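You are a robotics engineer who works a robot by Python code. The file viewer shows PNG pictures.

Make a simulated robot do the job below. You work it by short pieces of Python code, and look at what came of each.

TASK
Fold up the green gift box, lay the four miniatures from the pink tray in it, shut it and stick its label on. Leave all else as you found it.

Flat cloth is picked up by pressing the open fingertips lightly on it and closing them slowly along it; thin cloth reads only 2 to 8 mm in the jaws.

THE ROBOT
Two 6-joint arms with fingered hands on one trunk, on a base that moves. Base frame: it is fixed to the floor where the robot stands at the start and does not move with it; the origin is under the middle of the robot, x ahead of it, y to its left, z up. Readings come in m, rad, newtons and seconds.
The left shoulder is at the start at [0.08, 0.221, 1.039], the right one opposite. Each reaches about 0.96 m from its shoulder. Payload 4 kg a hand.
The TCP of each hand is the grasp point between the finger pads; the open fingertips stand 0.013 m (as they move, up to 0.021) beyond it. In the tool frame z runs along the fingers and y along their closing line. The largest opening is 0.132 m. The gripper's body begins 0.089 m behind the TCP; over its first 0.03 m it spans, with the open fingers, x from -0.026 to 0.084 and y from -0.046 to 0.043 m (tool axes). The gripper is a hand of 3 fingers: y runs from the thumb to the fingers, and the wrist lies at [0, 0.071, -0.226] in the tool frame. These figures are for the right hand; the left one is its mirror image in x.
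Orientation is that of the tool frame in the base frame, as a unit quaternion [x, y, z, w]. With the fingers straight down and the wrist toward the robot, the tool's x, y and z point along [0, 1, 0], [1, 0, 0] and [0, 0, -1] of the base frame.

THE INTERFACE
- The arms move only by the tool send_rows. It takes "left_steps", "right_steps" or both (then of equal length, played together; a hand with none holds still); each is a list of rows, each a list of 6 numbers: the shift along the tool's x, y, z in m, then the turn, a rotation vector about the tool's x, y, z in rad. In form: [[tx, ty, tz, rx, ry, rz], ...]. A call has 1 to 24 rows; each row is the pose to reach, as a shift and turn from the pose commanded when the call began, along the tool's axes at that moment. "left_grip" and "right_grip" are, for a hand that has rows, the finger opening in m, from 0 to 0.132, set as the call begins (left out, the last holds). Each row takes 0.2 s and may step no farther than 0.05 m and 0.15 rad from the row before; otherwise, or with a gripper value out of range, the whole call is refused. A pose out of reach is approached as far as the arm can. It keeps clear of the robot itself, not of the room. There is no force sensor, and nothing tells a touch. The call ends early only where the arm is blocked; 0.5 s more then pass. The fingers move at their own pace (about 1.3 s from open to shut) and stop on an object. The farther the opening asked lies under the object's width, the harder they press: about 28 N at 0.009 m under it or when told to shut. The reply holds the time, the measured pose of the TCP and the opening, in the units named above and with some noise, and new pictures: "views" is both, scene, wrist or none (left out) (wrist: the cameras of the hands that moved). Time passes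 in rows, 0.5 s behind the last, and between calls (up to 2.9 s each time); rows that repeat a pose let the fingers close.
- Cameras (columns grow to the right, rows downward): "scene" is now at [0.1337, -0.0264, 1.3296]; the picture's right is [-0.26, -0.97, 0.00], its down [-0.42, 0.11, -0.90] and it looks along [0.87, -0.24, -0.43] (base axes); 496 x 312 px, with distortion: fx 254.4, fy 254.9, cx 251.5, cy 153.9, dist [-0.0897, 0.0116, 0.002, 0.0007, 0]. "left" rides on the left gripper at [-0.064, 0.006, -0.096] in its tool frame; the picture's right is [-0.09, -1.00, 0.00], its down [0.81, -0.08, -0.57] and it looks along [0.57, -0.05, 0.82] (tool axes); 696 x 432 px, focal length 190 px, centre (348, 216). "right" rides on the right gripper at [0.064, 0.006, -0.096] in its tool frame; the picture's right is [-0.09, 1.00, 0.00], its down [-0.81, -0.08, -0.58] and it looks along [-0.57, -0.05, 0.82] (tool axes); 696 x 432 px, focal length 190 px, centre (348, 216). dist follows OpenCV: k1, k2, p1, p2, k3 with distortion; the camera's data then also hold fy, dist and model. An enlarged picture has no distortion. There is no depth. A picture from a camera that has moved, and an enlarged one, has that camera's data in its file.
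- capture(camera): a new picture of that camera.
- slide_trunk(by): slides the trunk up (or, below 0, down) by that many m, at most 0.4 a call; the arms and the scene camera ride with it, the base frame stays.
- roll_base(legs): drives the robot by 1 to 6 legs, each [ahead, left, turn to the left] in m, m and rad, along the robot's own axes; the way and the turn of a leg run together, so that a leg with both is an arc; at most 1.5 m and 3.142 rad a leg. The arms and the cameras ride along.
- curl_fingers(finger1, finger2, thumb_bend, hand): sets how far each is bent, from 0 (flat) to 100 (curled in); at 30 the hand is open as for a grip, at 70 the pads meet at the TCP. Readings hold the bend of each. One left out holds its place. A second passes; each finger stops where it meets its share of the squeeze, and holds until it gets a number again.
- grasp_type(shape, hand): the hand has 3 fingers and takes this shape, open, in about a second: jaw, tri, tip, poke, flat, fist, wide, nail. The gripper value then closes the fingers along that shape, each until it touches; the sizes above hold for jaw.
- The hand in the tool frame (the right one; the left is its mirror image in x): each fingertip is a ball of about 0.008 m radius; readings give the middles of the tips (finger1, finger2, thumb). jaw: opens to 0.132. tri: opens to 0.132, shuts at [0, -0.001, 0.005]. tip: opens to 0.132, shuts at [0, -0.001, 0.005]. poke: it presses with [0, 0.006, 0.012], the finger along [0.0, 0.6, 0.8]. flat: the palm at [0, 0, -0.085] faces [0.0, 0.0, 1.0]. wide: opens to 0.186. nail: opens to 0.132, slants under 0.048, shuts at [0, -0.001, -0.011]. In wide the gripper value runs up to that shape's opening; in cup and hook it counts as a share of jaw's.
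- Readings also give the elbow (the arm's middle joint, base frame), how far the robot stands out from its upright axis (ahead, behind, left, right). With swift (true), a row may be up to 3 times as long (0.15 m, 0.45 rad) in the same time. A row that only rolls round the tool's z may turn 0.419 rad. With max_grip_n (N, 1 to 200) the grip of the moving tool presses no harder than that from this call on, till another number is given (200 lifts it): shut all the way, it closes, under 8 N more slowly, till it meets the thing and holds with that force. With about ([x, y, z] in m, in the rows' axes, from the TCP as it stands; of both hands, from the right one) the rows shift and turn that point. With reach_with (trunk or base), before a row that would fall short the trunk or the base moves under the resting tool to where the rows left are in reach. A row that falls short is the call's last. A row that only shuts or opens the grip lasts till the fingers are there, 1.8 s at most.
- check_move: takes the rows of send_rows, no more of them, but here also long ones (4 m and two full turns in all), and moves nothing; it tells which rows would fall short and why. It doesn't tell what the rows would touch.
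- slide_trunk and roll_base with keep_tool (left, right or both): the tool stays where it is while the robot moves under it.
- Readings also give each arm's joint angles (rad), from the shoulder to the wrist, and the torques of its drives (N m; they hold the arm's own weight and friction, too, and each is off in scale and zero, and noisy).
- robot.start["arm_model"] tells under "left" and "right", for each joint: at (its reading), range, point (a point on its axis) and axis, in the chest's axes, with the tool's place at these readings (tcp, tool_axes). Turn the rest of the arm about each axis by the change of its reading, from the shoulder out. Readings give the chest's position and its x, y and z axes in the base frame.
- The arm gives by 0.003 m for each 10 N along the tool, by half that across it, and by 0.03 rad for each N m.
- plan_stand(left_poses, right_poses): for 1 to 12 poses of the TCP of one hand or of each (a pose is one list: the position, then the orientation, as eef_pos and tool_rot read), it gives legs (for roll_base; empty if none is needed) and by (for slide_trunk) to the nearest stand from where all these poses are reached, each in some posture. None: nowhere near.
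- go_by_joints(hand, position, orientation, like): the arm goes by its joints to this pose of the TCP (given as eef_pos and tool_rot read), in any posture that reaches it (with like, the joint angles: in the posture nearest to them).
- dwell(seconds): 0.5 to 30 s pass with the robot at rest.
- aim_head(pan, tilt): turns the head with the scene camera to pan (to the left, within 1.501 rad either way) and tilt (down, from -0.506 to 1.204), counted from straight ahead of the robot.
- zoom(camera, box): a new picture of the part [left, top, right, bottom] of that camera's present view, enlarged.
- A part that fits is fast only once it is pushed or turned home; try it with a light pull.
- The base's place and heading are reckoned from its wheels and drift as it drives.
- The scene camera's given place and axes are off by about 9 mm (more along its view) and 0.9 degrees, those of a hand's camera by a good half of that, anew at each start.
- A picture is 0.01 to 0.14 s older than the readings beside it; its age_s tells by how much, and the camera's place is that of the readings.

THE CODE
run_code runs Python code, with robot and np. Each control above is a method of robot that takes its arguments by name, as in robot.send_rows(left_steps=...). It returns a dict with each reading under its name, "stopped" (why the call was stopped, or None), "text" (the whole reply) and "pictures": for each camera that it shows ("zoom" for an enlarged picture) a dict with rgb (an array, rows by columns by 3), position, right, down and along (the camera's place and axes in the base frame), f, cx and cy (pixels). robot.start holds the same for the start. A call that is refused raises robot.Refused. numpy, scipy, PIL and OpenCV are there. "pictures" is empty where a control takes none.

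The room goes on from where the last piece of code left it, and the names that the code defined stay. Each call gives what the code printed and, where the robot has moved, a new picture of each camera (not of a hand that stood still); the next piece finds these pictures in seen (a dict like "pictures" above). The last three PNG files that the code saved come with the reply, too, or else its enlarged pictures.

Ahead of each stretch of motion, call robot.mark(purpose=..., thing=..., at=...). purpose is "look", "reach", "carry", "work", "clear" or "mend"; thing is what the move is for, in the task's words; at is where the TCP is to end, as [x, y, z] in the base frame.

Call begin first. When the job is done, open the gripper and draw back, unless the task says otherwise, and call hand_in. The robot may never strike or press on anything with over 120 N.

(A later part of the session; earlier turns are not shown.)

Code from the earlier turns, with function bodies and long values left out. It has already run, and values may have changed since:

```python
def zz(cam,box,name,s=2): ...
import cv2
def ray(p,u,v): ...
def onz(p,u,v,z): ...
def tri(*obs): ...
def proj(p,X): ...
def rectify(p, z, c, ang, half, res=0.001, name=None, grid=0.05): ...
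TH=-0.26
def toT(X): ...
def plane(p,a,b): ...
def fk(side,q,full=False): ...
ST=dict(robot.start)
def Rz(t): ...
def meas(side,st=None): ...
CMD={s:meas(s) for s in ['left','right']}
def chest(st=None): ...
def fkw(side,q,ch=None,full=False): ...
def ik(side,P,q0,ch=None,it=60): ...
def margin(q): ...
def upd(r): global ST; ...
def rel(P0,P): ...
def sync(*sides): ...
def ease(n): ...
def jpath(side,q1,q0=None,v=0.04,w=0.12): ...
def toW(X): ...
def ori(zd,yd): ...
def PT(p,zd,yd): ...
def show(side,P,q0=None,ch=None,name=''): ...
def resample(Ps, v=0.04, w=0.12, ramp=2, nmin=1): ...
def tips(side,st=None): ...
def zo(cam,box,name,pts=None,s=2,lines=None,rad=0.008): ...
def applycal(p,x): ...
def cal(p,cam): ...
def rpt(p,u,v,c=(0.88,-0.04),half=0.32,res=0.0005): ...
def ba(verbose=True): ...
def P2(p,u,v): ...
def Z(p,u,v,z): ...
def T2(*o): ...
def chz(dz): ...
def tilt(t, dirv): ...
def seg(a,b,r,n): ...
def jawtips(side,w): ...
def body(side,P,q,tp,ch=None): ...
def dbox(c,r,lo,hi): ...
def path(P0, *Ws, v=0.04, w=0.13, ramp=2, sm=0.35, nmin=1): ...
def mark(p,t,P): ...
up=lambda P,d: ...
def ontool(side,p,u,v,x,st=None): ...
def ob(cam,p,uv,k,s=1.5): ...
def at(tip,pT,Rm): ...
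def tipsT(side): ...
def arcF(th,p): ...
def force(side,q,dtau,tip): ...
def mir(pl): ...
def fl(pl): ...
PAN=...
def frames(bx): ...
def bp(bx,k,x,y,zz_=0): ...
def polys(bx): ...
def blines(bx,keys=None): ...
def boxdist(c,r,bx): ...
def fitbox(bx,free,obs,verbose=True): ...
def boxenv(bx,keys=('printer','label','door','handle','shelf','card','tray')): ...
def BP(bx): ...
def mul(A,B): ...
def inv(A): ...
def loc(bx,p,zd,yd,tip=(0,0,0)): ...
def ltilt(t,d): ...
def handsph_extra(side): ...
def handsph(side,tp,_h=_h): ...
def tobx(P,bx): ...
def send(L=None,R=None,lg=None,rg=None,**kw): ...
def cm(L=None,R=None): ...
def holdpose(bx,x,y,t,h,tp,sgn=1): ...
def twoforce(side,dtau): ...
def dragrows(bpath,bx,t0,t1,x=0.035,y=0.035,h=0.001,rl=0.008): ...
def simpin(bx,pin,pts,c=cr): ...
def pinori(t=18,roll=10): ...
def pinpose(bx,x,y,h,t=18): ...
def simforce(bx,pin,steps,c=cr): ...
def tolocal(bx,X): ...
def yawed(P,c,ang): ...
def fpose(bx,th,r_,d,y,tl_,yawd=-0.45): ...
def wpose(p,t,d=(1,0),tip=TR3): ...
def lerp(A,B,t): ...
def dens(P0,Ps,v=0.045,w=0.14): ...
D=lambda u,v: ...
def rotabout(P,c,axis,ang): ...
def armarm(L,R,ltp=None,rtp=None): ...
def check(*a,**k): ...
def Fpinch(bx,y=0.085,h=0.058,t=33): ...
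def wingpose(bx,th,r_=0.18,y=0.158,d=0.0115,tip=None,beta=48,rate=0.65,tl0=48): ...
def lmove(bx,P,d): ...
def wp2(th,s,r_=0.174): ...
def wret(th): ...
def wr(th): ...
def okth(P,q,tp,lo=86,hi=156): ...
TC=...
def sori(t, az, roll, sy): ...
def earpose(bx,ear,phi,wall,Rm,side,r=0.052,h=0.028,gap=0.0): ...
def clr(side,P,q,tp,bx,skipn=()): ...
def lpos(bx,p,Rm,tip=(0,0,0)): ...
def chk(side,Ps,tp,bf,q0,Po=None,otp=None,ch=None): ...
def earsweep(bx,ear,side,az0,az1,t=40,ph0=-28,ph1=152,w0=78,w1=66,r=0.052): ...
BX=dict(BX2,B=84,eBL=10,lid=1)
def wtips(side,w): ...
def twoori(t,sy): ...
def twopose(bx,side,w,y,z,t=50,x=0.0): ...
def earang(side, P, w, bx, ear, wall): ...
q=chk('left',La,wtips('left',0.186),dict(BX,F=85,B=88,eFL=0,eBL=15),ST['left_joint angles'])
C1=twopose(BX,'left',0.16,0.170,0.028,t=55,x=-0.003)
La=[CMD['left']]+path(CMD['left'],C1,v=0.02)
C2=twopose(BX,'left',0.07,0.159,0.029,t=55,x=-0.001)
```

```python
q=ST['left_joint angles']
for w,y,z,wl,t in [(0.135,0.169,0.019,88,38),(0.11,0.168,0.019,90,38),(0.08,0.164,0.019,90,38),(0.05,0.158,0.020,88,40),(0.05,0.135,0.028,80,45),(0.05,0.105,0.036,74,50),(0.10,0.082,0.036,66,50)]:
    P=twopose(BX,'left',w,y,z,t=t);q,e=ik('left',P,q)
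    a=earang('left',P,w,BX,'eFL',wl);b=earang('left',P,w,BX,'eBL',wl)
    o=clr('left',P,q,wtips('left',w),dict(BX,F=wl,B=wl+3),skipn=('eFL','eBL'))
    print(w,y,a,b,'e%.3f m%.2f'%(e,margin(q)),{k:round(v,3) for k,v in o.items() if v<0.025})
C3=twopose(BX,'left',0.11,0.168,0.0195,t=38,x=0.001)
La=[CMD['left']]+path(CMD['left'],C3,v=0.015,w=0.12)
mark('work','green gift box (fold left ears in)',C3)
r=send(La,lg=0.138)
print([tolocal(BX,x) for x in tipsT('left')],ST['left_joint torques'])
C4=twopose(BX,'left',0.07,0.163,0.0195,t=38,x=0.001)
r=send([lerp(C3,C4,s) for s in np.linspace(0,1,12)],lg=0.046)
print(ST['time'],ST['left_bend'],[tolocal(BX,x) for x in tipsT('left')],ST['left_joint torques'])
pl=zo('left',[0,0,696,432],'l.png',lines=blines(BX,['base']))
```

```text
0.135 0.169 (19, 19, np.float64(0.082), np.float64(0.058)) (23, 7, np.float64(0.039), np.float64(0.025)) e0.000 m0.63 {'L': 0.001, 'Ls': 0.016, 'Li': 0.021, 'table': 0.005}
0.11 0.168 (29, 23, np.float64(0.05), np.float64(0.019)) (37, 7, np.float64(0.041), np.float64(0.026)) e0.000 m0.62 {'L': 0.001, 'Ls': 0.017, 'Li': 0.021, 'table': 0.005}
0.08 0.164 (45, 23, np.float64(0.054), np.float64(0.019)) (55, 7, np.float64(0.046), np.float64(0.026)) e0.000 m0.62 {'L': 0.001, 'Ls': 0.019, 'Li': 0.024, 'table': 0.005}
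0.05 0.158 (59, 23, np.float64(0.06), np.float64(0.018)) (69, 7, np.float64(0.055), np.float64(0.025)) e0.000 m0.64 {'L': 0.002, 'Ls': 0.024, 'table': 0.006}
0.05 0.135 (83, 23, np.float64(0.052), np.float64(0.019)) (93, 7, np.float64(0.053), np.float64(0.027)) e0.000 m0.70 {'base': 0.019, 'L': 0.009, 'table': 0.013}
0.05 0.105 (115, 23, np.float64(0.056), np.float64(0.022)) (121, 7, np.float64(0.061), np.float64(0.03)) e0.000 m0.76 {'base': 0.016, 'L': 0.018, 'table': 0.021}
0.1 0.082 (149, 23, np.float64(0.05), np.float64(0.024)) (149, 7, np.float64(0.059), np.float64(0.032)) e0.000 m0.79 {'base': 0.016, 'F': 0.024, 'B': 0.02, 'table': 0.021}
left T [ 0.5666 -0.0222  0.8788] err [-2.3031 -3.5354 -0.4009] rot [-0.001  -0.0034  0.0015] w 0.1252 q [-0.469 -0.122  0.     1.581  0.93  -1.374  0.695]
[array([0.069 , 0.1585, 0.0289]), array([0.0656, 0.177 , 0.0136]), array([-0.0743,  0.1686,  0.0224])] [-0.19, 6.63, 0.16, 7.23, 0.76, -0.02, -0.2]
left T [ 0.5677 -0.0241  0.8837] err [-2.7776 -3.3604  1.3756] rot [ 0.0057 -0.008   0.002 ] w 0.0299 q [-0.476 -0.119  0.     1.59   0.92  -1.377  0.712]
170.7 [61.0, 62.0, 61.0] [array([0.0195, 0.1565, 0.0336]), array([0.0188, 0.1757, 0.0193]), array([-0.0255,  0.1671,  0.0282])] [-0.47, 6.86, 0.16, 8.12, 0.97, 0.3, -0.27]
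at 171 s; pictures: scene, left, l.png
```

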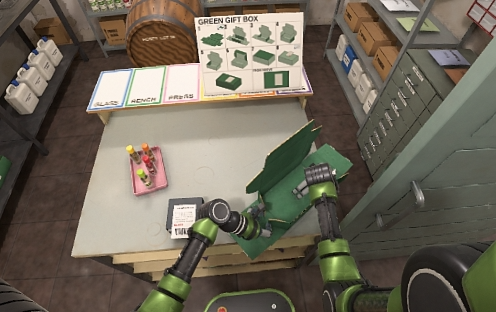

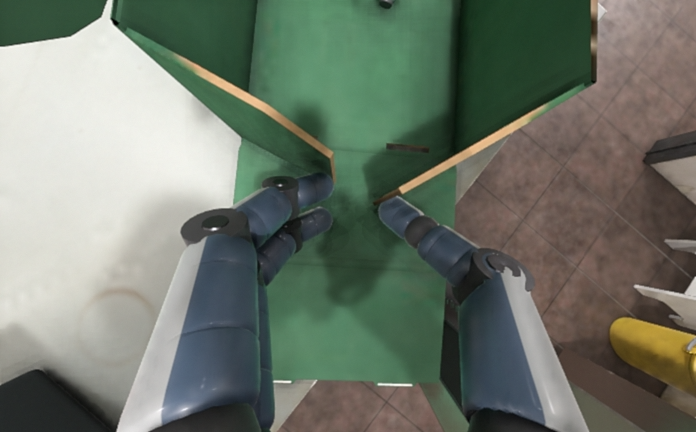

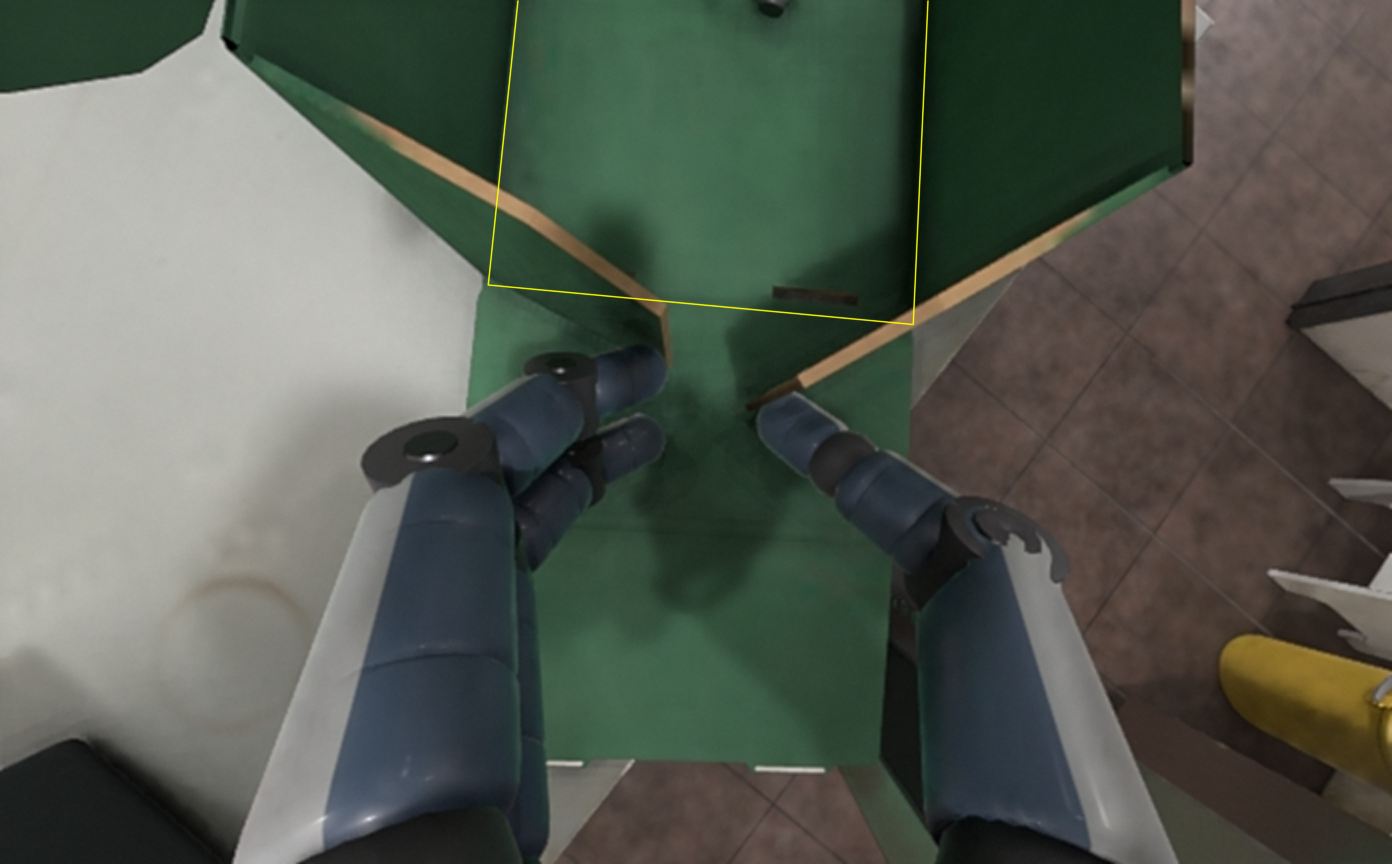

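```python
seq=[(0.161,0.020,38),(0.153,0.022,40),(0.142,0.026,43),(0.129,0.030,46),(0.116,0.033,48),(0.104,0.036,50)]
La=[twopose(BX,'left',0.062,y,z,t=t,x=0.001) for y,z,t in seq]
Lb=[twopose(BX,'left',0.09,y,z,t=50,x=0.001) for y,z in [(0.096,0.036),(0.089,0.036),(0.084,0.035),(0.082,0.035),(0.082,0.035)]]
r=send(La,lg=0.064)
print(ST['time'],ST['left_bend'],[tolocal(BX,x) for x in tipsT('left')],ST['left_joint torques'])
pl=zo('left',[0,0,696,432],'l0.png',lines=blines(BX,['base']))
r=send(Lb,lg=0.105)
print(ST['time'],ST['left_bend'],[tolocal(BX,x) for x in tipsT('left')],ST['left_joint torques'])
pl=zo('left',[0,0,696,432],'l.png',lines=blines(BX,['base']))
ps=zo('scene',[225,150,325,260],'s.png',lines=blines(BX,['base','L']))
```

```text
left T [ 0.603  -0.0719  0.896 ] err [-0.8629 -4.7823 -1.087 ] rot [ 0.002  -0.0039 -0.0006] w 0.0596 q [-0.506 -0.047  0.     1.459  1.077 -1.229  0.504]
173.4 [52.0, 52.0, 51.0] [array([0.0355, 0.0985, 0.0484]), array([0.0352, 0.113 , 0.0303]), array([-0.04  ,  0.1077,  0.0406])] [0.06, 8.58, 0.12, 7.15, 0.78, 0.26, -0.23]
left T [ 0.617  -0.0903  0.8948] err [-0.378  -4.6182 -0.494 ] rot [ 0.002  -0.0039 -0.0006] w 0.0931 q [-0.531  0.012  0.     1.388  1.08  -1.203  0.504]
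175.1 [44.0, 44.0, 42.0] [array([0.0487, 0.074 , 0.0459]), array([0.0485, 0.0886, 0.028 ]), array([-0.0503,  0.0823,  0.0372])] [-0.1, 9.02, 0.23, 7.58, 0.75, 0.25, -0.21]
at 175 s; pictures: scene, left, l0.png, l.png, s.png
```

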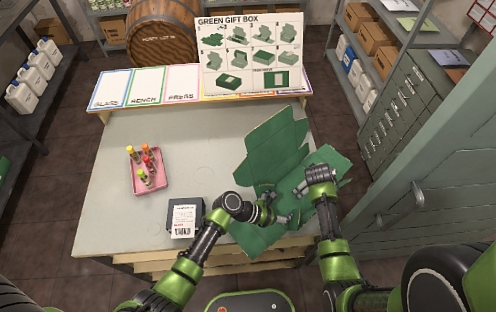

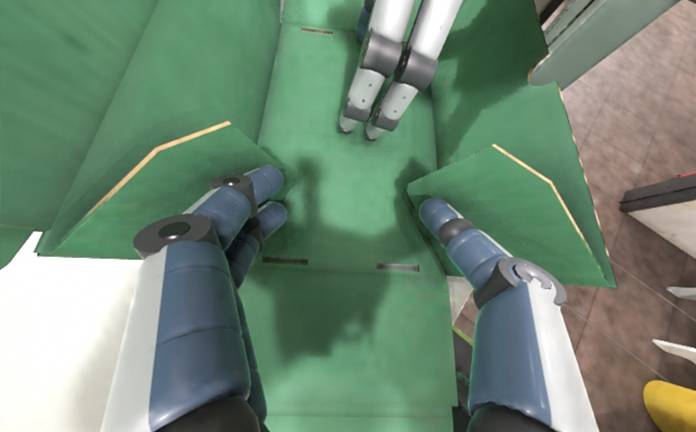

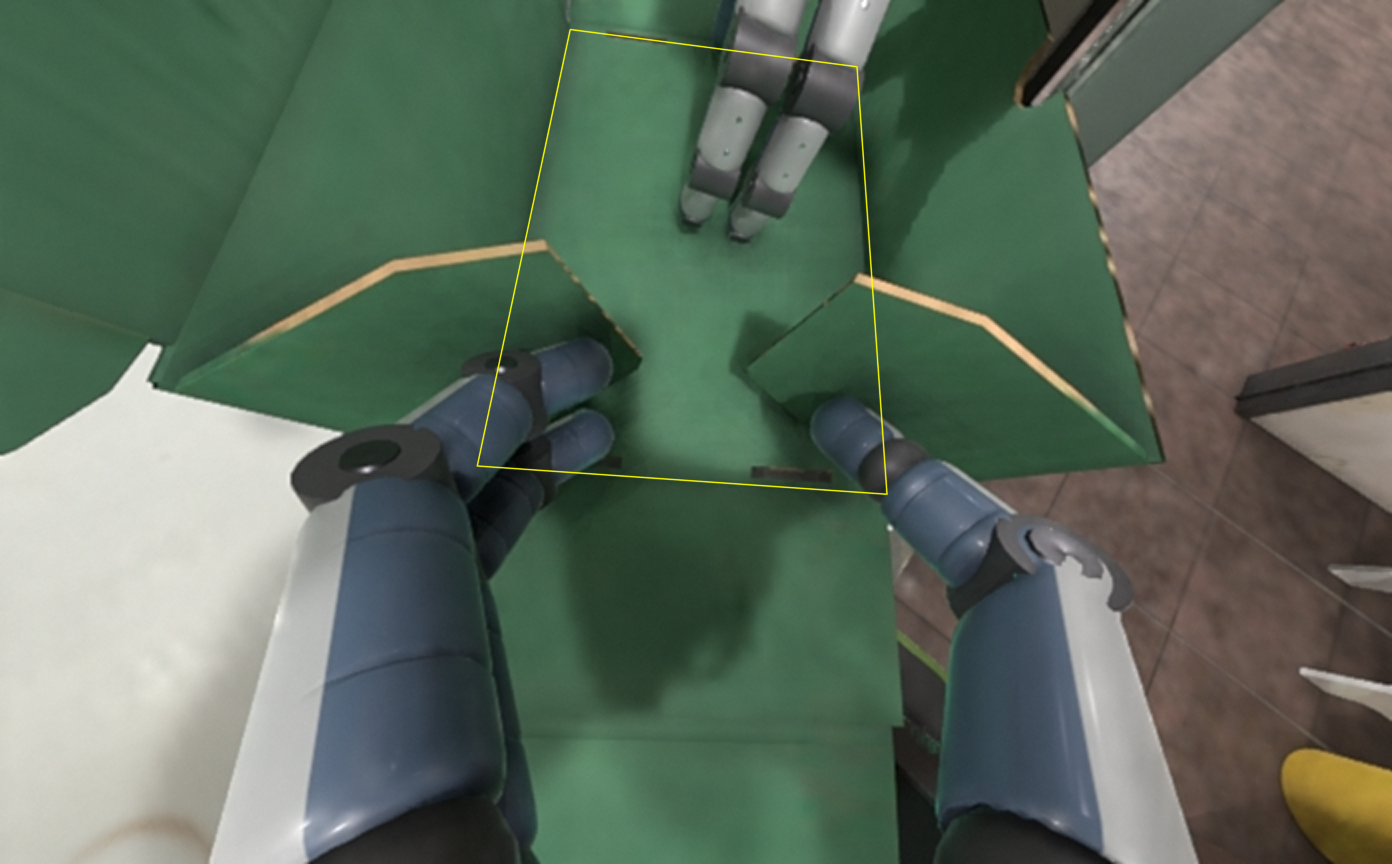

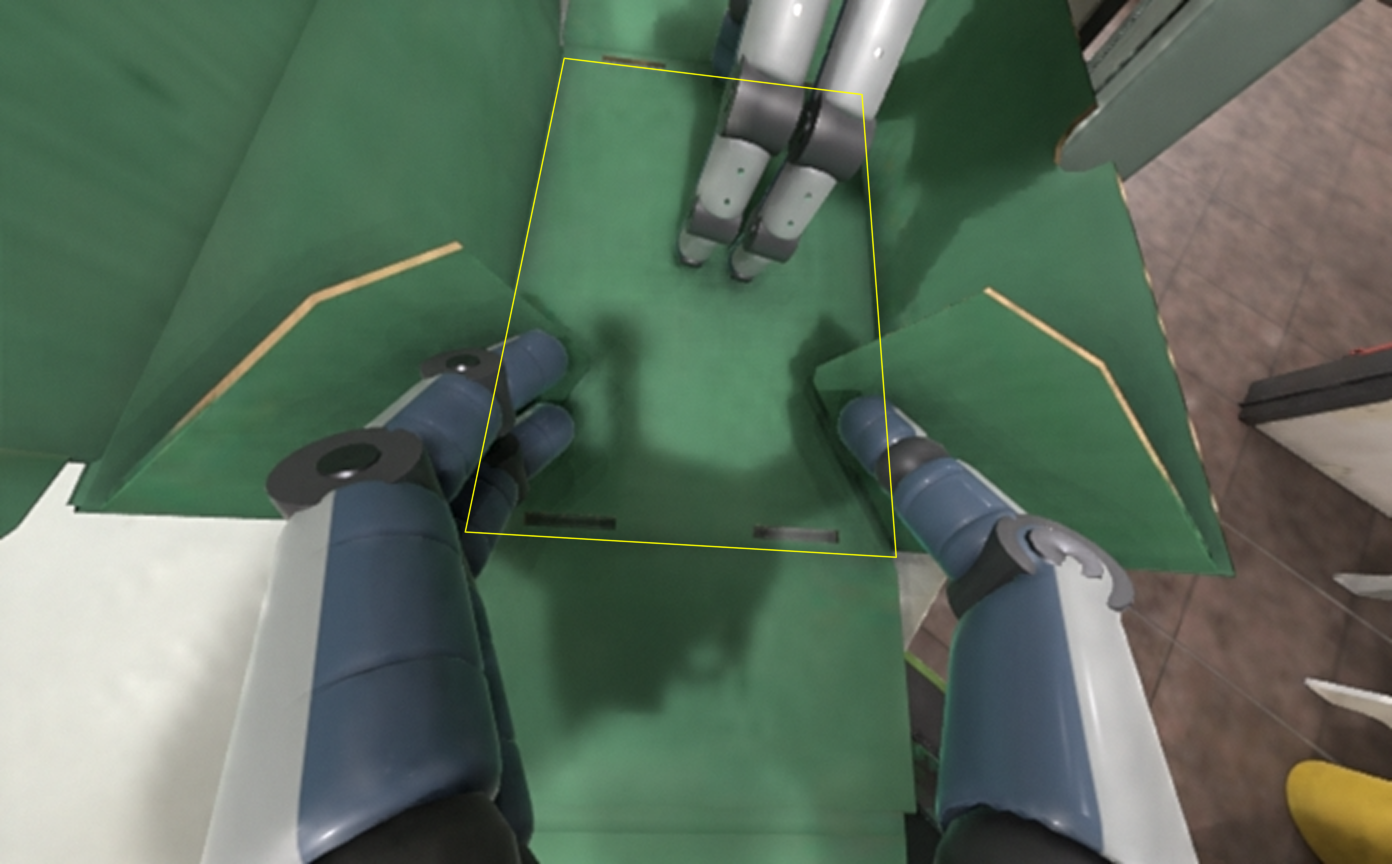

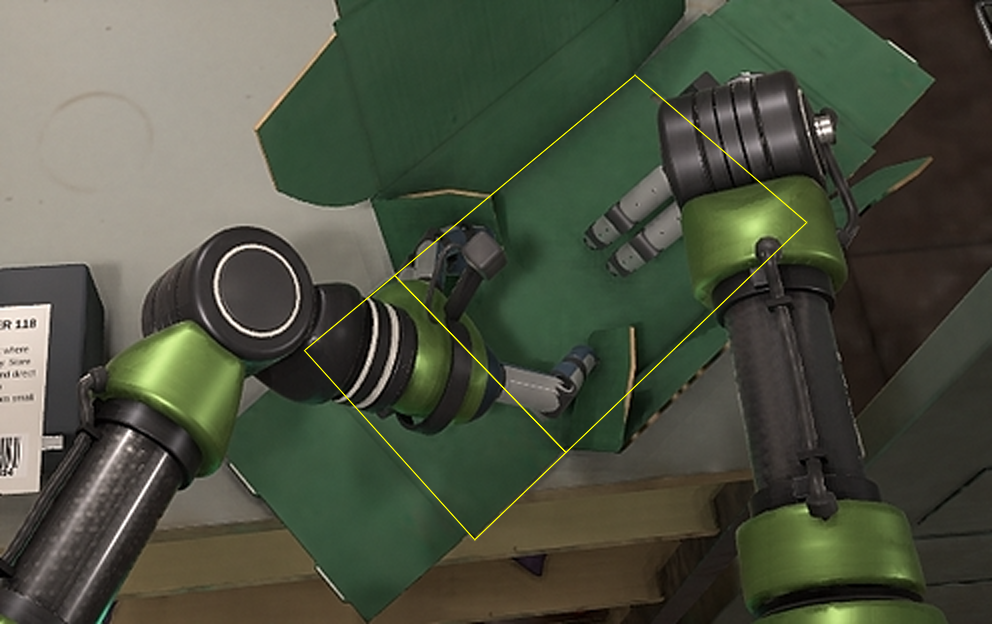

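```python
obs=[(pl,(459,247),'eBL',(0.139,0.194)),(pl,(312,301),'eBL',(0.151,0.17)),(pl,(78,508),'B',(0.157,0.1195)),(pl,(988,291),'eFL',(-0.139,0.194)),(pl,(1101,364),'eFL',(-0.151,0.17)),(pl,(815,370),'eFL',(-0.084,0.193)),(pl,(1230,573),'F',(-0.157,0.1195)),(ps,(492,196),'eBL',(0.139,0.194)),(ps,(372,201),'B',(0.157,0.1195)),(ps,(632,328),'eFL',(-0.139,0.194)),(ps,(258,130),'wL',(0.278,0.179))]
Bv=fitbox(dict(BX,F=55,B=60,eFL=140,eBL=140),['B','F','eFL','eBL','lid'],obs)
```

```text
{'a': 0.6693, 'b': -0.1595, 'yaw': 0.625, 'z': 0.8534, 'F': 65.3544, 'eFL': 145.5099, 'eFR': -6.8247, 'B': 68.1918, 'lid': 5.6529, 'wL': 2.143, 'eBL': 142.8882, 'roll': 0, 'pitch': 0, 'tuck': 0, 'eBR': -8.838} res mm [-2.6  3.   1.5  2.8  6.   1.4 -0.4  3.4 -2.3  3.   1.6  3.1 -0.2  1.8 -3.1 -1.4 -1.8 -1.9  1.8  2.4 -0.2  0.3]
at 175 s; pictures: none, as the robot has not moved
```

```python
def wallang(side,P,w,bx,wall,ear):
    c,r_=handsph(side,wtips(side,w));c=(P[0]+c@P[1].T)@Rz(TH)
    for th in np.arange(110,55,-1.):
        d=boxdist(c[:24],r_[:24],dict(bx,**{wall:th,ear:86}));ks=[wall,ear]+(['lid','w'+ear[2]] if wall=='B' else [])
        k=min(ks,key=lambda k:d[k].min())
        if d[k].min()<0.002: return th,k,int(d[k].argmin())
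BX=dict(BX,eFL=86,eBL=86,F=72,B=74)
q=ST['left_joint angles']
for x,y,z,t in [(0,0.16,0.03,55),(0,0.135,0.026,55),(0,0.112,0.03,55),(0,0.106,0.038,55),(0.008,0.106,0.04,55),(0.014,0.106,0.04,55),(0.018,0.106,0.04,55),(-0.008,0.106,0.04,55),(-0.014,0.106,0.04,55),(-0.018,0.106,0.04,55)]:
    P=twopose(BX,'left',0.186,y,z,t=t,x=x);q,e=ik('left',P,q)
    o=clr('left',P,q,wtips('left',0.186),dict(BX,F=85,B=85))
    print(x,y,z,wallang('left',P,0.186,BX,'F','eFL'),wallang('left',P,0.186,BX,'B','eBL'),{k:round(v,3) for k,v in o.items() if v<0.025})
```

```text
0 0.16 0.03 None None {'L': 0.019, 'table': 0.013, 'printer': 0.023}
0 0.135 0.026 None (np.float64(72.0), 'B', 7) {'base': 0.022, 'F': 0.015, 'B': 0.01, 'eFL': 0.015, 'eBL': 0.01, 'wL': 0.025, 'L': 0.016, 'table': 0.009}
0 0.112 0.03 (np.float64(85.0), 'eFL', 21) (np.float64(92.0), 'B', 5) {'base': 0.019, 'F': 0.002, 'B': -0.005, 'eFL': 0.002, 'eBL': -0.005, 'lid': 0.016, 'wL': 0.01, 'L': 0.019, 'table': 0.013}
0 0.106 0.038 (np.float64(92.0), 'eFL', 21) (np.float64(110.0), 'wL', 1) {'base': 0.024, 'F': -0.003, 'B': -0.006, 'eFL': -0.003, 'eBL': -0.005, 'lid': 0.007, 'wL': 0.002, 'table': 0.021}
0.008 0.106 0.04 (np.float64(100.0), 'eFL', 21) (np.float64(110.0), 'wL', 0) {'F': -0.006, 'B': -0.003, 'eFL': -0.006, 'eBL': -0.003, 'lid': 0.006, 'wL': -0.004, 'table': 0.023}
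0.014 0.106 0.04 (np.float64(107.0), 'F', 21) (np.float64(110.0), 'wL', 0) {'F': -0.008, 'B': 0.002, 'eFL': -0.006, 'eBL': 0.002, 'lid': 0.008, 'wL': -0.003, 'table': 0.023}
0.018 0.106 0.04 (np.float64(110.0), 'F', 21) (np.float64(110.0), 'wL', 0) {'F': -0.009, 'B': 0.004, 'eFL': -0.006, 'eBL': 0.004, 'lid': 0.011, 'wL': -0.002, 'table': 0.023}
-0.008 0.106 0.04 (np.float64(83.0), 'eFL', 21) (np.float64(110.0), 'wL', 1) {'base': 0.022, 'F': 0.003, 'B': -0.007, 'eFL': 0.003, 'eBL': -0.006, 'lid': 0.006, 'wL': 0.006, 'L': 0.023, 'table': 0.023}
-0.014 0.106 0.04 (np.float64(77.0), 'F', 21) (np.float64(110.0), 'wL', 2) {'base': 0.02, 'F': 0.008, 'B': -0.008, 'eFL': 0.008, 'eBL': -0.009, 'lid': 0.009, 'wL': 0.01, 'L': 0.021, 'table': 0.023}
-0.018 0.106 0.04 (np.float64(73.0), 'F', 21) (np.float64(110.0), 'wL', 2) {'base': 0.019, 'F': 0.01, 'B': -0.009, 'eFL': 0.01, 'eBL': -0.009, 'lid': 0.012, 'wL': 0.012, 'L': 0.02, 'table': 0.023}
at 175 s; pictures: none, as the robot has not moved
```

```python
La=[twopose(BX,'left',0.11,y,z,t=t,x=0.001) for y,z,t in [(0.080,0.035,50),(0.079,0.035,50),(0.079,0.035,50),(0.088,0.035,51),(0.105,0.034,53),(0.126,0.032,55),(0.144,0.031,56),(0.153,0.031,56)]]
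Lb=[twopose(BX,'left',w,y,z,t=t,x=0.002) for w,y,z,t in [(0.14,0.156,0.031,56),(0.16,0.157,0.030,56),(0.18,0.156,0.029,57),(0.186,0.152,0.028,57),(0.186,0.143,0.027,58),(0.186,0.130,0.027,59),(0.186,0.118,0.029,60),(0.186,0.110,0.031,60)]]
q=chk('left',La[3:]+Lb,lambda i:wtips('left',0.12 if i<7 else 0.186),dict(BX,F=80,B=80),ST['left_joint angles'])
r=send(La,lg=0.122)
pl=zo('left',[0,0,696,432],'l0.png',lines=blines(BX,['base','eFL','eBL']))
mark('work','green gift box (stand walls upright)',Lb[-1])
r=send(Lb,lg=0.186)
print(ST['time'],ST['left_bend'],[tolocal(BX,x) for x in tipsT('left')],ST['left_joint torques'])
pl=zo('left',[0,0,696,432],'l.png',lines=blines(dict(BX,F=90,B=90),['base','eFL','eBL','F','B']))
ps=zo('scene',[225,150,325,260],'s.png',lines=blines(dict(BX,F=90,B=90)))
```

```text
n 13 err 0.0000 marg 0.75 q [-0.48 -0.01  0.    1.25  1.28 -1.15  0.16] {'base': (0.015, 1, 15), 'F': (-0.003, 12, 22), 'B': (-0.007, 12, 5), 'eFL': (-0.008, 0, 20), 'eBL': (-0.011, 0, 3), 'lid': (0.015, 12, 5), 'wL': (0.013, 12, 4), 'L': (0.003, 6, 15), 'table': (0.007, 6, 15), 'printer': (0.013, 9, 32), 'ARM': (0.063, 0, 29)}
left T [ 0.5766 -0.0332  0.8898] err [-0.1153 -3.7631  0.9296] rot [ 0.001  -0.0059  0.0022] w 0.1226 q [-0.417 -0.169  0.     1.496  1.176 -1.239  0.288]
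left T [ 0.6113 -0.0818  0.8754] err [-3.0512 -1.9735 -1.3468] rot [ 0.0014 -0.0002  0.0098] w 0.186 q [-0.496 -0.019  0.     1.265  1.278 -1.124  0.173]
179.4 [0.0, 2.0, 10.0] [array([0.1026, 0.1049, 0.0398]), array([0.1002, 0.1151, 0.0185]), array([-0.1069,  0.1098,  0.0304])] [-1.48, 11.69, 0.09, 8.58, 1.12, 0.07, -0.53]
at 179 s; pictures: scene, left, l0.png, l.png, s.png
```

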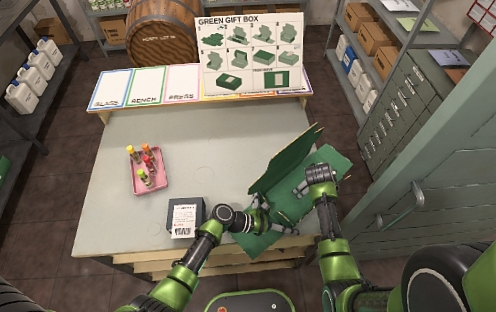

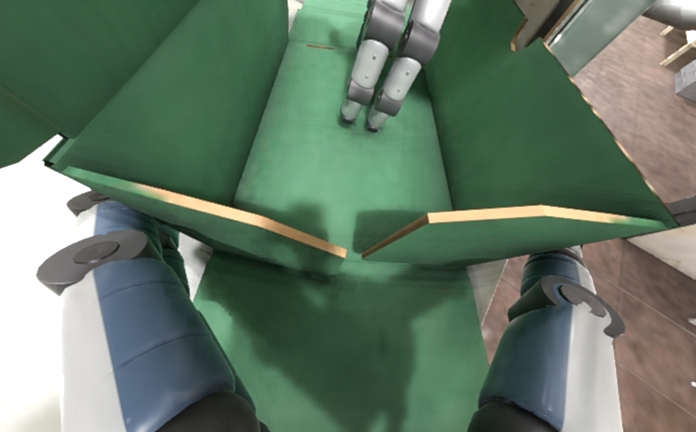

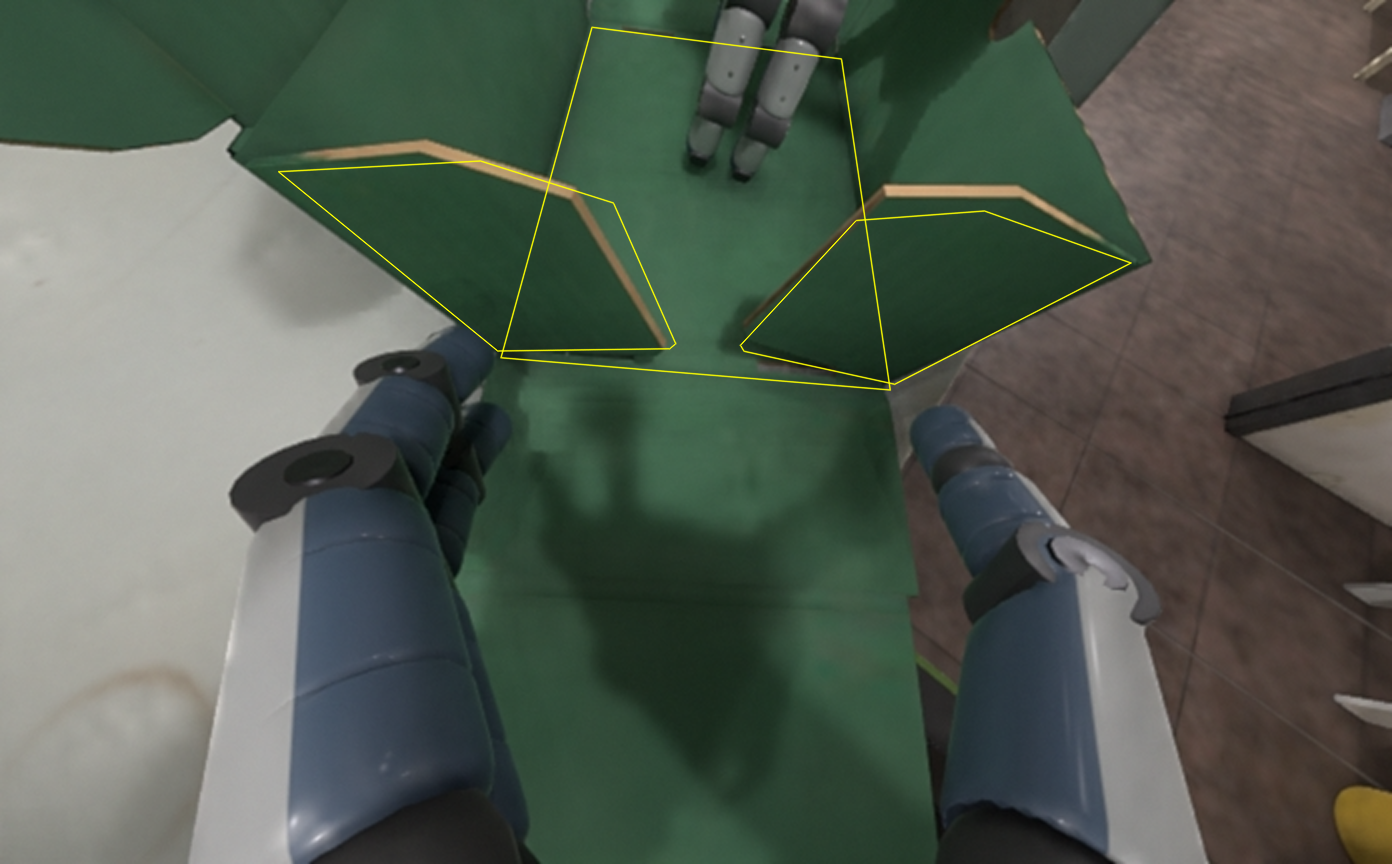

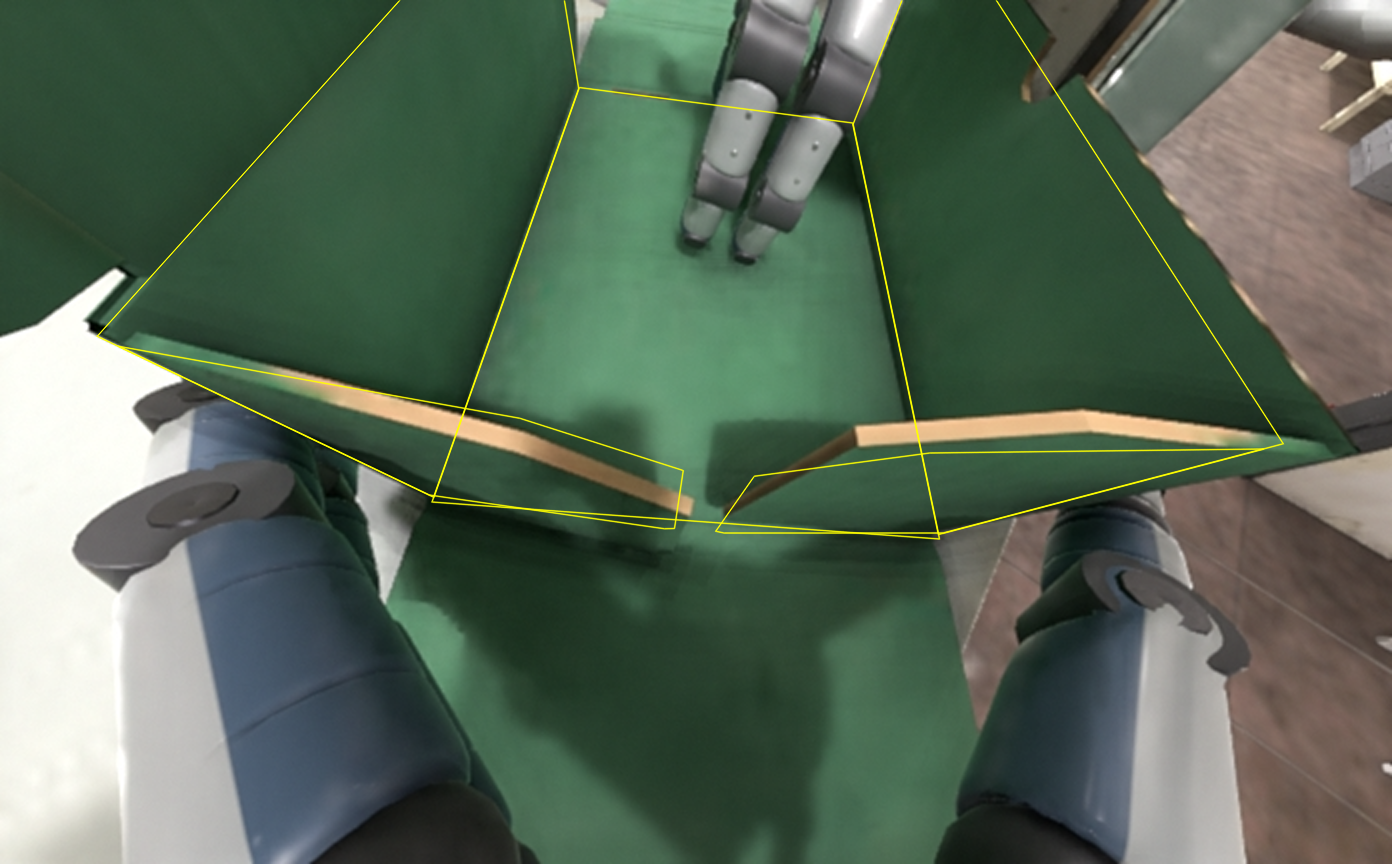

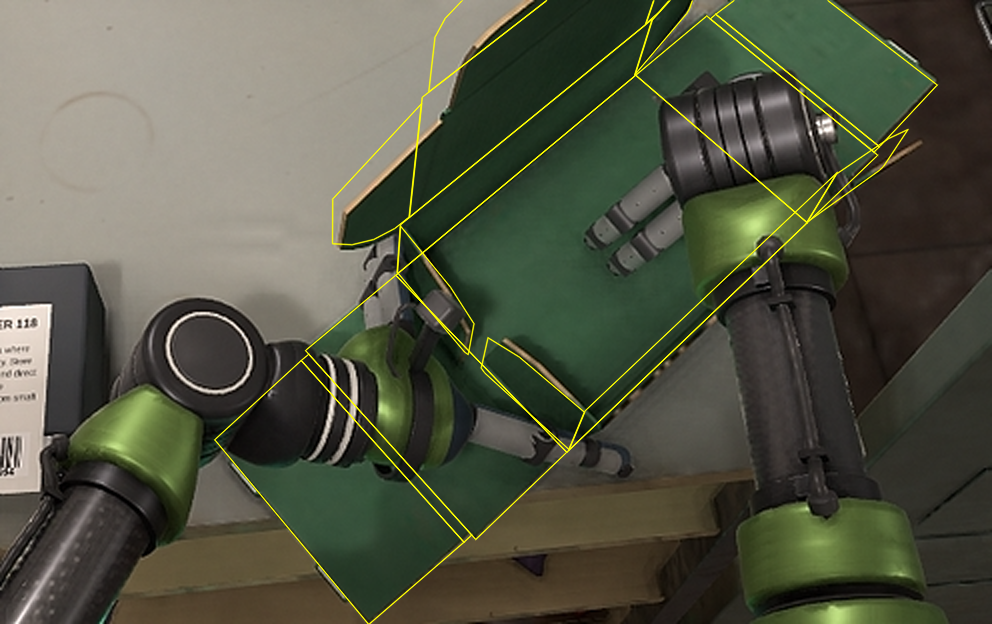

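```python
def sidecfg(bx,S,al,psi): return dict(bx,**{S:al,S+'s':psi/2,S+'i':psi/2})
def touchpose(bx,side,S,al,psi,Rm,w,r,x,ref='all'):
    sy=1 if S=='L' else -1;b=sidecfg(dict(bx,a=0,b=0,z=0,yaw=0),S,al,psi)
    Re,te=frames(b)[S+'i'];p=Re@np.array([x,sy*(0.208+r),0])+te;n=-Re[:,2]
    tp=wtips(side,w) if w>0.004 else TC[side];c,r_=handsph(side,tp);c=c[:24 if ref=='all' else 16]@Rm.T;r_=r_[:len(c)]
    t=tp@Rm.T;t=t if ref=='all' else t[:2];s=t@n;wt=np.exp(-(s-s.min())/0.006);wt/=wt.sum();pos=p-wt@t
    pos=pos+n*0.05;pl=np.array(PAN[S+'i'][3],np.float32)*1000
    for _ in range(30):
        l=(pos+c-te)@Re;d2=np.array([max(0,-cv2.pointPolygonTest(pl,(float(u*1000),float(v*1000)),True))/1000 for u,v,_z in l])
        d=(np.hypot(d2,np.maximum(0,-l[:,2]-0.003))-r_+0.001).min()
        if d<2e-4: break
        pos=pos-n*d
    return mul(BP(bx),(pos,Rm))
def rori(t,roll,sy,az=0): return sori(t,az,roll,sy)
print(np.round(sori(60,0,-90,1),2),np.round(sori(60,0,90,1),2),np.round(twoori(60,1),2))
```

```text
[[ 0.    1.    0.  ]
 [ 0.5  -0.   -0.87]
 [-0.87  0.   -0.5 ]] [[ 0.   -1.    0.  ]
 [-0.5  -0.   -0.87]
 [ 0.87  0.   -0.5 ]] [[ 0.    1.    0.  ]
 [ 0.5   0.   -0.87]
 [-0.87  0.   -0.5 ]]
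at 179 s; pictures: none, as the robot has not moved
```

```python
BX=dict(BX,F=84,B=85,eFL=87,eBL=85,lid=3)
def raisepath(bx,side,S,x0=-0.045,t0=62,al0=-5):
    sy=1 if S=='L' else -1;Ps=[];bs=[]
    for al,psi in [(a,0) for a in np.arange(al0,91,5.)]+[(92,p) for p in np.arange(5,46,5.)]:
        s=np.clip((al-12)/78,0,1)
        Rm=sori(np.interp(al+psi,[0,90,137],[t0,52,42]),0,-90*sy*(1-s),sy)
        Ps.append(touchpose(bx,side,S,al,psi,Rm,0,0.056,x0*(1-np.clip((al-10)/60,0,1))));bs.append(sidecfg(bx,S,al,psi))
    return Ps,bs
Pr,br=raisepath(BX,'left','L')
print([tolocal(BX,toT(P[0])).round(3).tolist() for P in Pr[::3]])
N1=twopose(BX,'left',0.186,0.110,0.031,t=60,x=0.011)
N2=twopose(BX,'left',0.186,0.145,0.032,t=58,x=0.003)
La=[lerp(CMD['left'],N1,0.6),N1,lerp(N1,N2,0.4),N2]
U0=lmove(BX,Pr[0],(-0.005,0.05,-0.004))
Um=lpos(BX,(-0.05,0.315,0.045),twoori(58,1))
Lb=path(N2,Um,U0,Pr[0],v=0.035,sm=0.3)
q=chk('left',Lb,lambda i:wtips('left',max(0.005,0.186-0.02*i)),BX,ST['left_joint angles'])
q=chk('left',Pr,TC['left'],lambda i:br[i],q)
# second part, hand open 0.07
def rollpath(bx,side,S,psis,w=0.07,t0=42,t1=24):
    sy=1 if S=='L' else -1;Ps=[];bs=[]
    for psi in psis:
        Rm=sori(np.interp(psi,[45,130],[t0,t1]),0,0,sy)
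        Ps.append(touchpose(bx,side,S,90,psi,Rm,w,np.interp(psi,[45,130],[0.056,0.052]),0,ref='f'));bs.append(sidecfg(bx,S,90,psi))
    return Ps,bs
for w in (0.05,0.06,0.07):
    Pq,bq=rollpath(BX,'left','L',np.arange(50,141,10.),w)
    print(w,[[ (P[0]+P[1]@t) for t in wtips('left',w)[[2]]] and tolocal(BX,toT(P[0]+P[1]@wtips('left',w)[2]))[1:].round(3).tolist() for P in Pq])
q=chk('left',Pq,wtips('left',0.07),lambda i:bq[i],q)
print(len(Lb),[tolocal(BX,toT(P[0])).round(3).tolist() for P in Lb])
```

```text
[[-0.05, 0.27, -0.046], [-0.051, 0.274, -0.001], [-0.038, 0.269, 0.036], [-0.023, 0.253, 0.071], [-0.009, 0.226, 0.102], [0.003, 0.192, 0.125], [0.001, 0.154, 0.139], [0.0, 0.125, 0.143], [-0.0, 0.109, 0.142], [0.0, 0.093, 0.137]]
n 11 err 0.0000 marg 0.58 q [-0.29 -0.33  0.    1.28  1.35 -1.24 -0.23] {'L': (0.011, 1, 15), 'Ls': (0.011, 2, 15), 'Li': (0.01, 10, 3), 'table': (0.015, 10, 3), 'printer': (0.018, 0, 32), 'label': (0.018, 1, 32), 'ARM': (0.124, 0, 29)}
n 29 err 0.0000 marg 0.19 q [-0.75  0.13  0.    1.72  0.01 -1.82 -0.19] {'Li': (-0.0, 1, 4), 'table': (0.016, 0, 3), 'ARM': (0.013, 28, 3)}
0.05 [[0.134, 0.088], [0.128, 0.082], [0.124, 0.076], [0.121, 0.069], [0.12, 0.061], [0.12, 0.053], [0.122, 0.046], [0.125, 0.038], [0.13, 0.032], [0.135, 0.024]]
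0.06 [[0.141, 0.081], [0.136, 0.076], [0.132, 0.07], [0.129, 0.063], [0.128, 0.056], [0.128, 0.048], [0.13, 0.041], [0.134, 0.034], [0.139, 0.028], [0.144, 0.02]]
0.07 [[0.149, 0.074], [0.144, 0.07], [0.14, 0.064], [0.137, 0.057], [0.136, 0.05], [0.137, 0.043], [0.139, 0.036], [0.143, 0.03], [0.148, 0.024], [0.153, 0.015]]
n 10 err 0.0000 marg 0.09 q [-0.76  0.23  0.    1.38 -0.05 -1.89 -0.19] {'eFL': (0.007, 4, 23), 'eBL': (0.005, 5, 23), 'L': (0.005, 4, 23), 'Ls': (0.015, 1, 23), 'Li': (0.001, 5, 15), 'table': (0.01, 9, 23), 'ARM': (0.033, 2, 3)}
11 [[-0.0, 0.143, 0.025], [-0.007, 0.165, 0.028], [-0.016, 0.198, 0.032], [-0.026, 0.232, 0.035], [-0.036, 0.265, 0.039], [-0.045, 0.298, 0.037], [-0.052, 0.317, 0.012], [-0.054, 0.318, -0.022], [-0.054, 0.304, -0.049], [-0.051, 0.281, -0.047], [-0.05, 0.27, -0.046]]
at 179 s; pictures: none, as the robot has not moved
```

```python
def raisepath(bx,side,S,x0=-0.045,t0=62,al0=-3,pe=45):
    sy=1 if S=='L' else -1;Ps=[];bs=[]
    for al,psi in [(a,0) for a in np.linspace(al0,90,19)]+[(92,p) for p in np.arange(5,pe+1,5.)]:
        s=np.clip((al-12)/78,0,1)
        Rm=sori(np.interp(al+psi,[0,90,137],[t0,58,52]),0,-90*sy*(1-s),sy)
        Ps.append(touchpose(bx,side,S,al,psi,Rm,0,np.interp(al+psi,[60,110],[0.056,0.049]),x0*(1-np.clip((al-10)/60,0,1))+0.008*s));bs.append(sidecfg(bx,S,al,psi))
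    return Ps,bs
def rollpath(bx,side,S,psis,w=0.07,ts=(52,38,24)):
    sy=1 if S=='L' else -1;Ps=[];bs=[]
    for psi in psis:
        Rm=sori(np.interp(psi,[45,90,135],ts),0,0,sy)
        Ps.append(touchpose(bx,side,S,90,psi,Rm,w,0.048,0.008,ref='f'));bs.append(sidecfg(bx,S,90,psi))
    return Ps,bs
Pr,br=raisepath(BX,'left','L')
U0=lmove(BX,Pr[0],(-0.005,0.045,-0.002))
Um=lpos(BX,(-0.05,0.318,0.04),twoori(58,1))
Lb=path(N2,Um,U0,Pr[0],v=0.035,sm=0.3)
q=chk('left',Lb,lambda i:wtips('left',max(0.005,0.186-0.02*i)),BX,ST['left_joint angles'])
q=chk('left',Pr,TC['left'],lambda i:br[i],q)
Pq,bq=rollpath(BX,'left','L',np.arange(50,141,10.),0.07)
print([tolocal(BX,toT(P[0]+P[1]@wtips('left',0.07)[2]))[1:].round(3).tolist() for P in Pq])
q=chk('left',Pq,wtips('left',0.07),lambda i:bq[i],q)
print([tolocal(BX,toT(P[0])).round(3).tolist() for P in Lb])
if cm(La+Lb):
    mark('work','green gift box (stand walls upright)',N1)
    r=send(La)
    mark('reach','green gift box (left side wall)',Pr[0])
    r=send(Lb,lg=0.0)
    print(ST['left_bend'],[tolocal(BX,x) for x in tipsT('left')],ST['left_joint torques'])
    pl=zo('left',[0,0,696,432],'l.png',lines=blines(BX,['Li','L','eFL','eBL']))
    ps=zo('scene',[205,150,325,280],'s.png',lines=blines(BX))
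```

```text
n 11 err 0.0000 marg 0.57 q [-0.28 -0.35  0.    1.31  1.34 -1.25 -0.21] {'L': (0.009, 2, 15), 'Ls': (0.009, 2, 15), 'Li': (0.007, 10, 3), 'table': (0.013, 2, 15), 'printer': (0.018, 0, 32), 'label': (0.018, 1, 32), 'ARM': (0.124, 0, 29)}
n 28 err 0.0000 marg 0.41 q [-0.71  0.02  0.    1.78  0.05 -1.6  -0.23] {'Li': (0.0, 0, 4), 'table': (0.017, 0, 3), 'ARM': (0.029, 27, 3)}
[[0.145, 0.059], [0.141, 0.056], [0.139, 0.053], [0.138, 0.048], [0.138, 0.043], [0.139, 0.038], [0.141, 0.033], [0.145, 0.028], [0.15, 0.024], [0.155, 0.019]]
n 10 err 0.0000 marg 0.11 q [-0.75  0.23  0.    1.4  -0.05 -1.9  -0.21] {'eFL': (0.013, 3, 23), 'eBL': (0.002, 4, 23), 'wL': (0.018, 9, 31), 'L': (0.007, 4, 23), 'Ls': (0.019, 9, 3), 'Li': (0.001, 5, 15), 'table': (0.013, 9, 23), 'ARM': (0.04, 7, 7)}
[[-0.0, 0.143, 0.025], [-0.006, 0.164, 0.027], [-0.015, 0.196, 0.029], [-0.024, 0.228, 0.032], [-0.033, 0.26, 0.035], [-0.043, 0.292, 0.035], [-0.051, 0.317, 0.02], [-0.053, 0.317, -0.014], [-0.054, 0.304, -0.041], [-0.052, 0.282, -0.04], [-0.05, 0.271, -0.04]]
CM: every row is in reach
left T [ 0.5938 -0.0545  0.8759] err [-0.7353 -3.85   -1.3891] rot [ 0.0024 -0.0056  0.0028] w 0.186 q [-0.45  -0.091  0.     1.368  1.225 -1.185  0.218]
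left T [0.4661 0.0325 0.8232] err [-3.7889  1.5088  9.5655] rot [ 0.0303 -0.1188  0.042 ] w 0.1229 q [-0.375 -0.417  0.     1.415  1.34  -1.077 -0.218]
[0.0, 44.0, 37.0] [array([0.0513, 0.2882, 0.0013]), array([-0.0012,  0.2775, -0.037 ]), array([-0.1155,  0.2681, -0.0397])] [2.64, 0.02, 0.11, -1.41, 0.13, 1.7, 2.83]
at 186 s; pictures: scene, left, l.png, s.png
```

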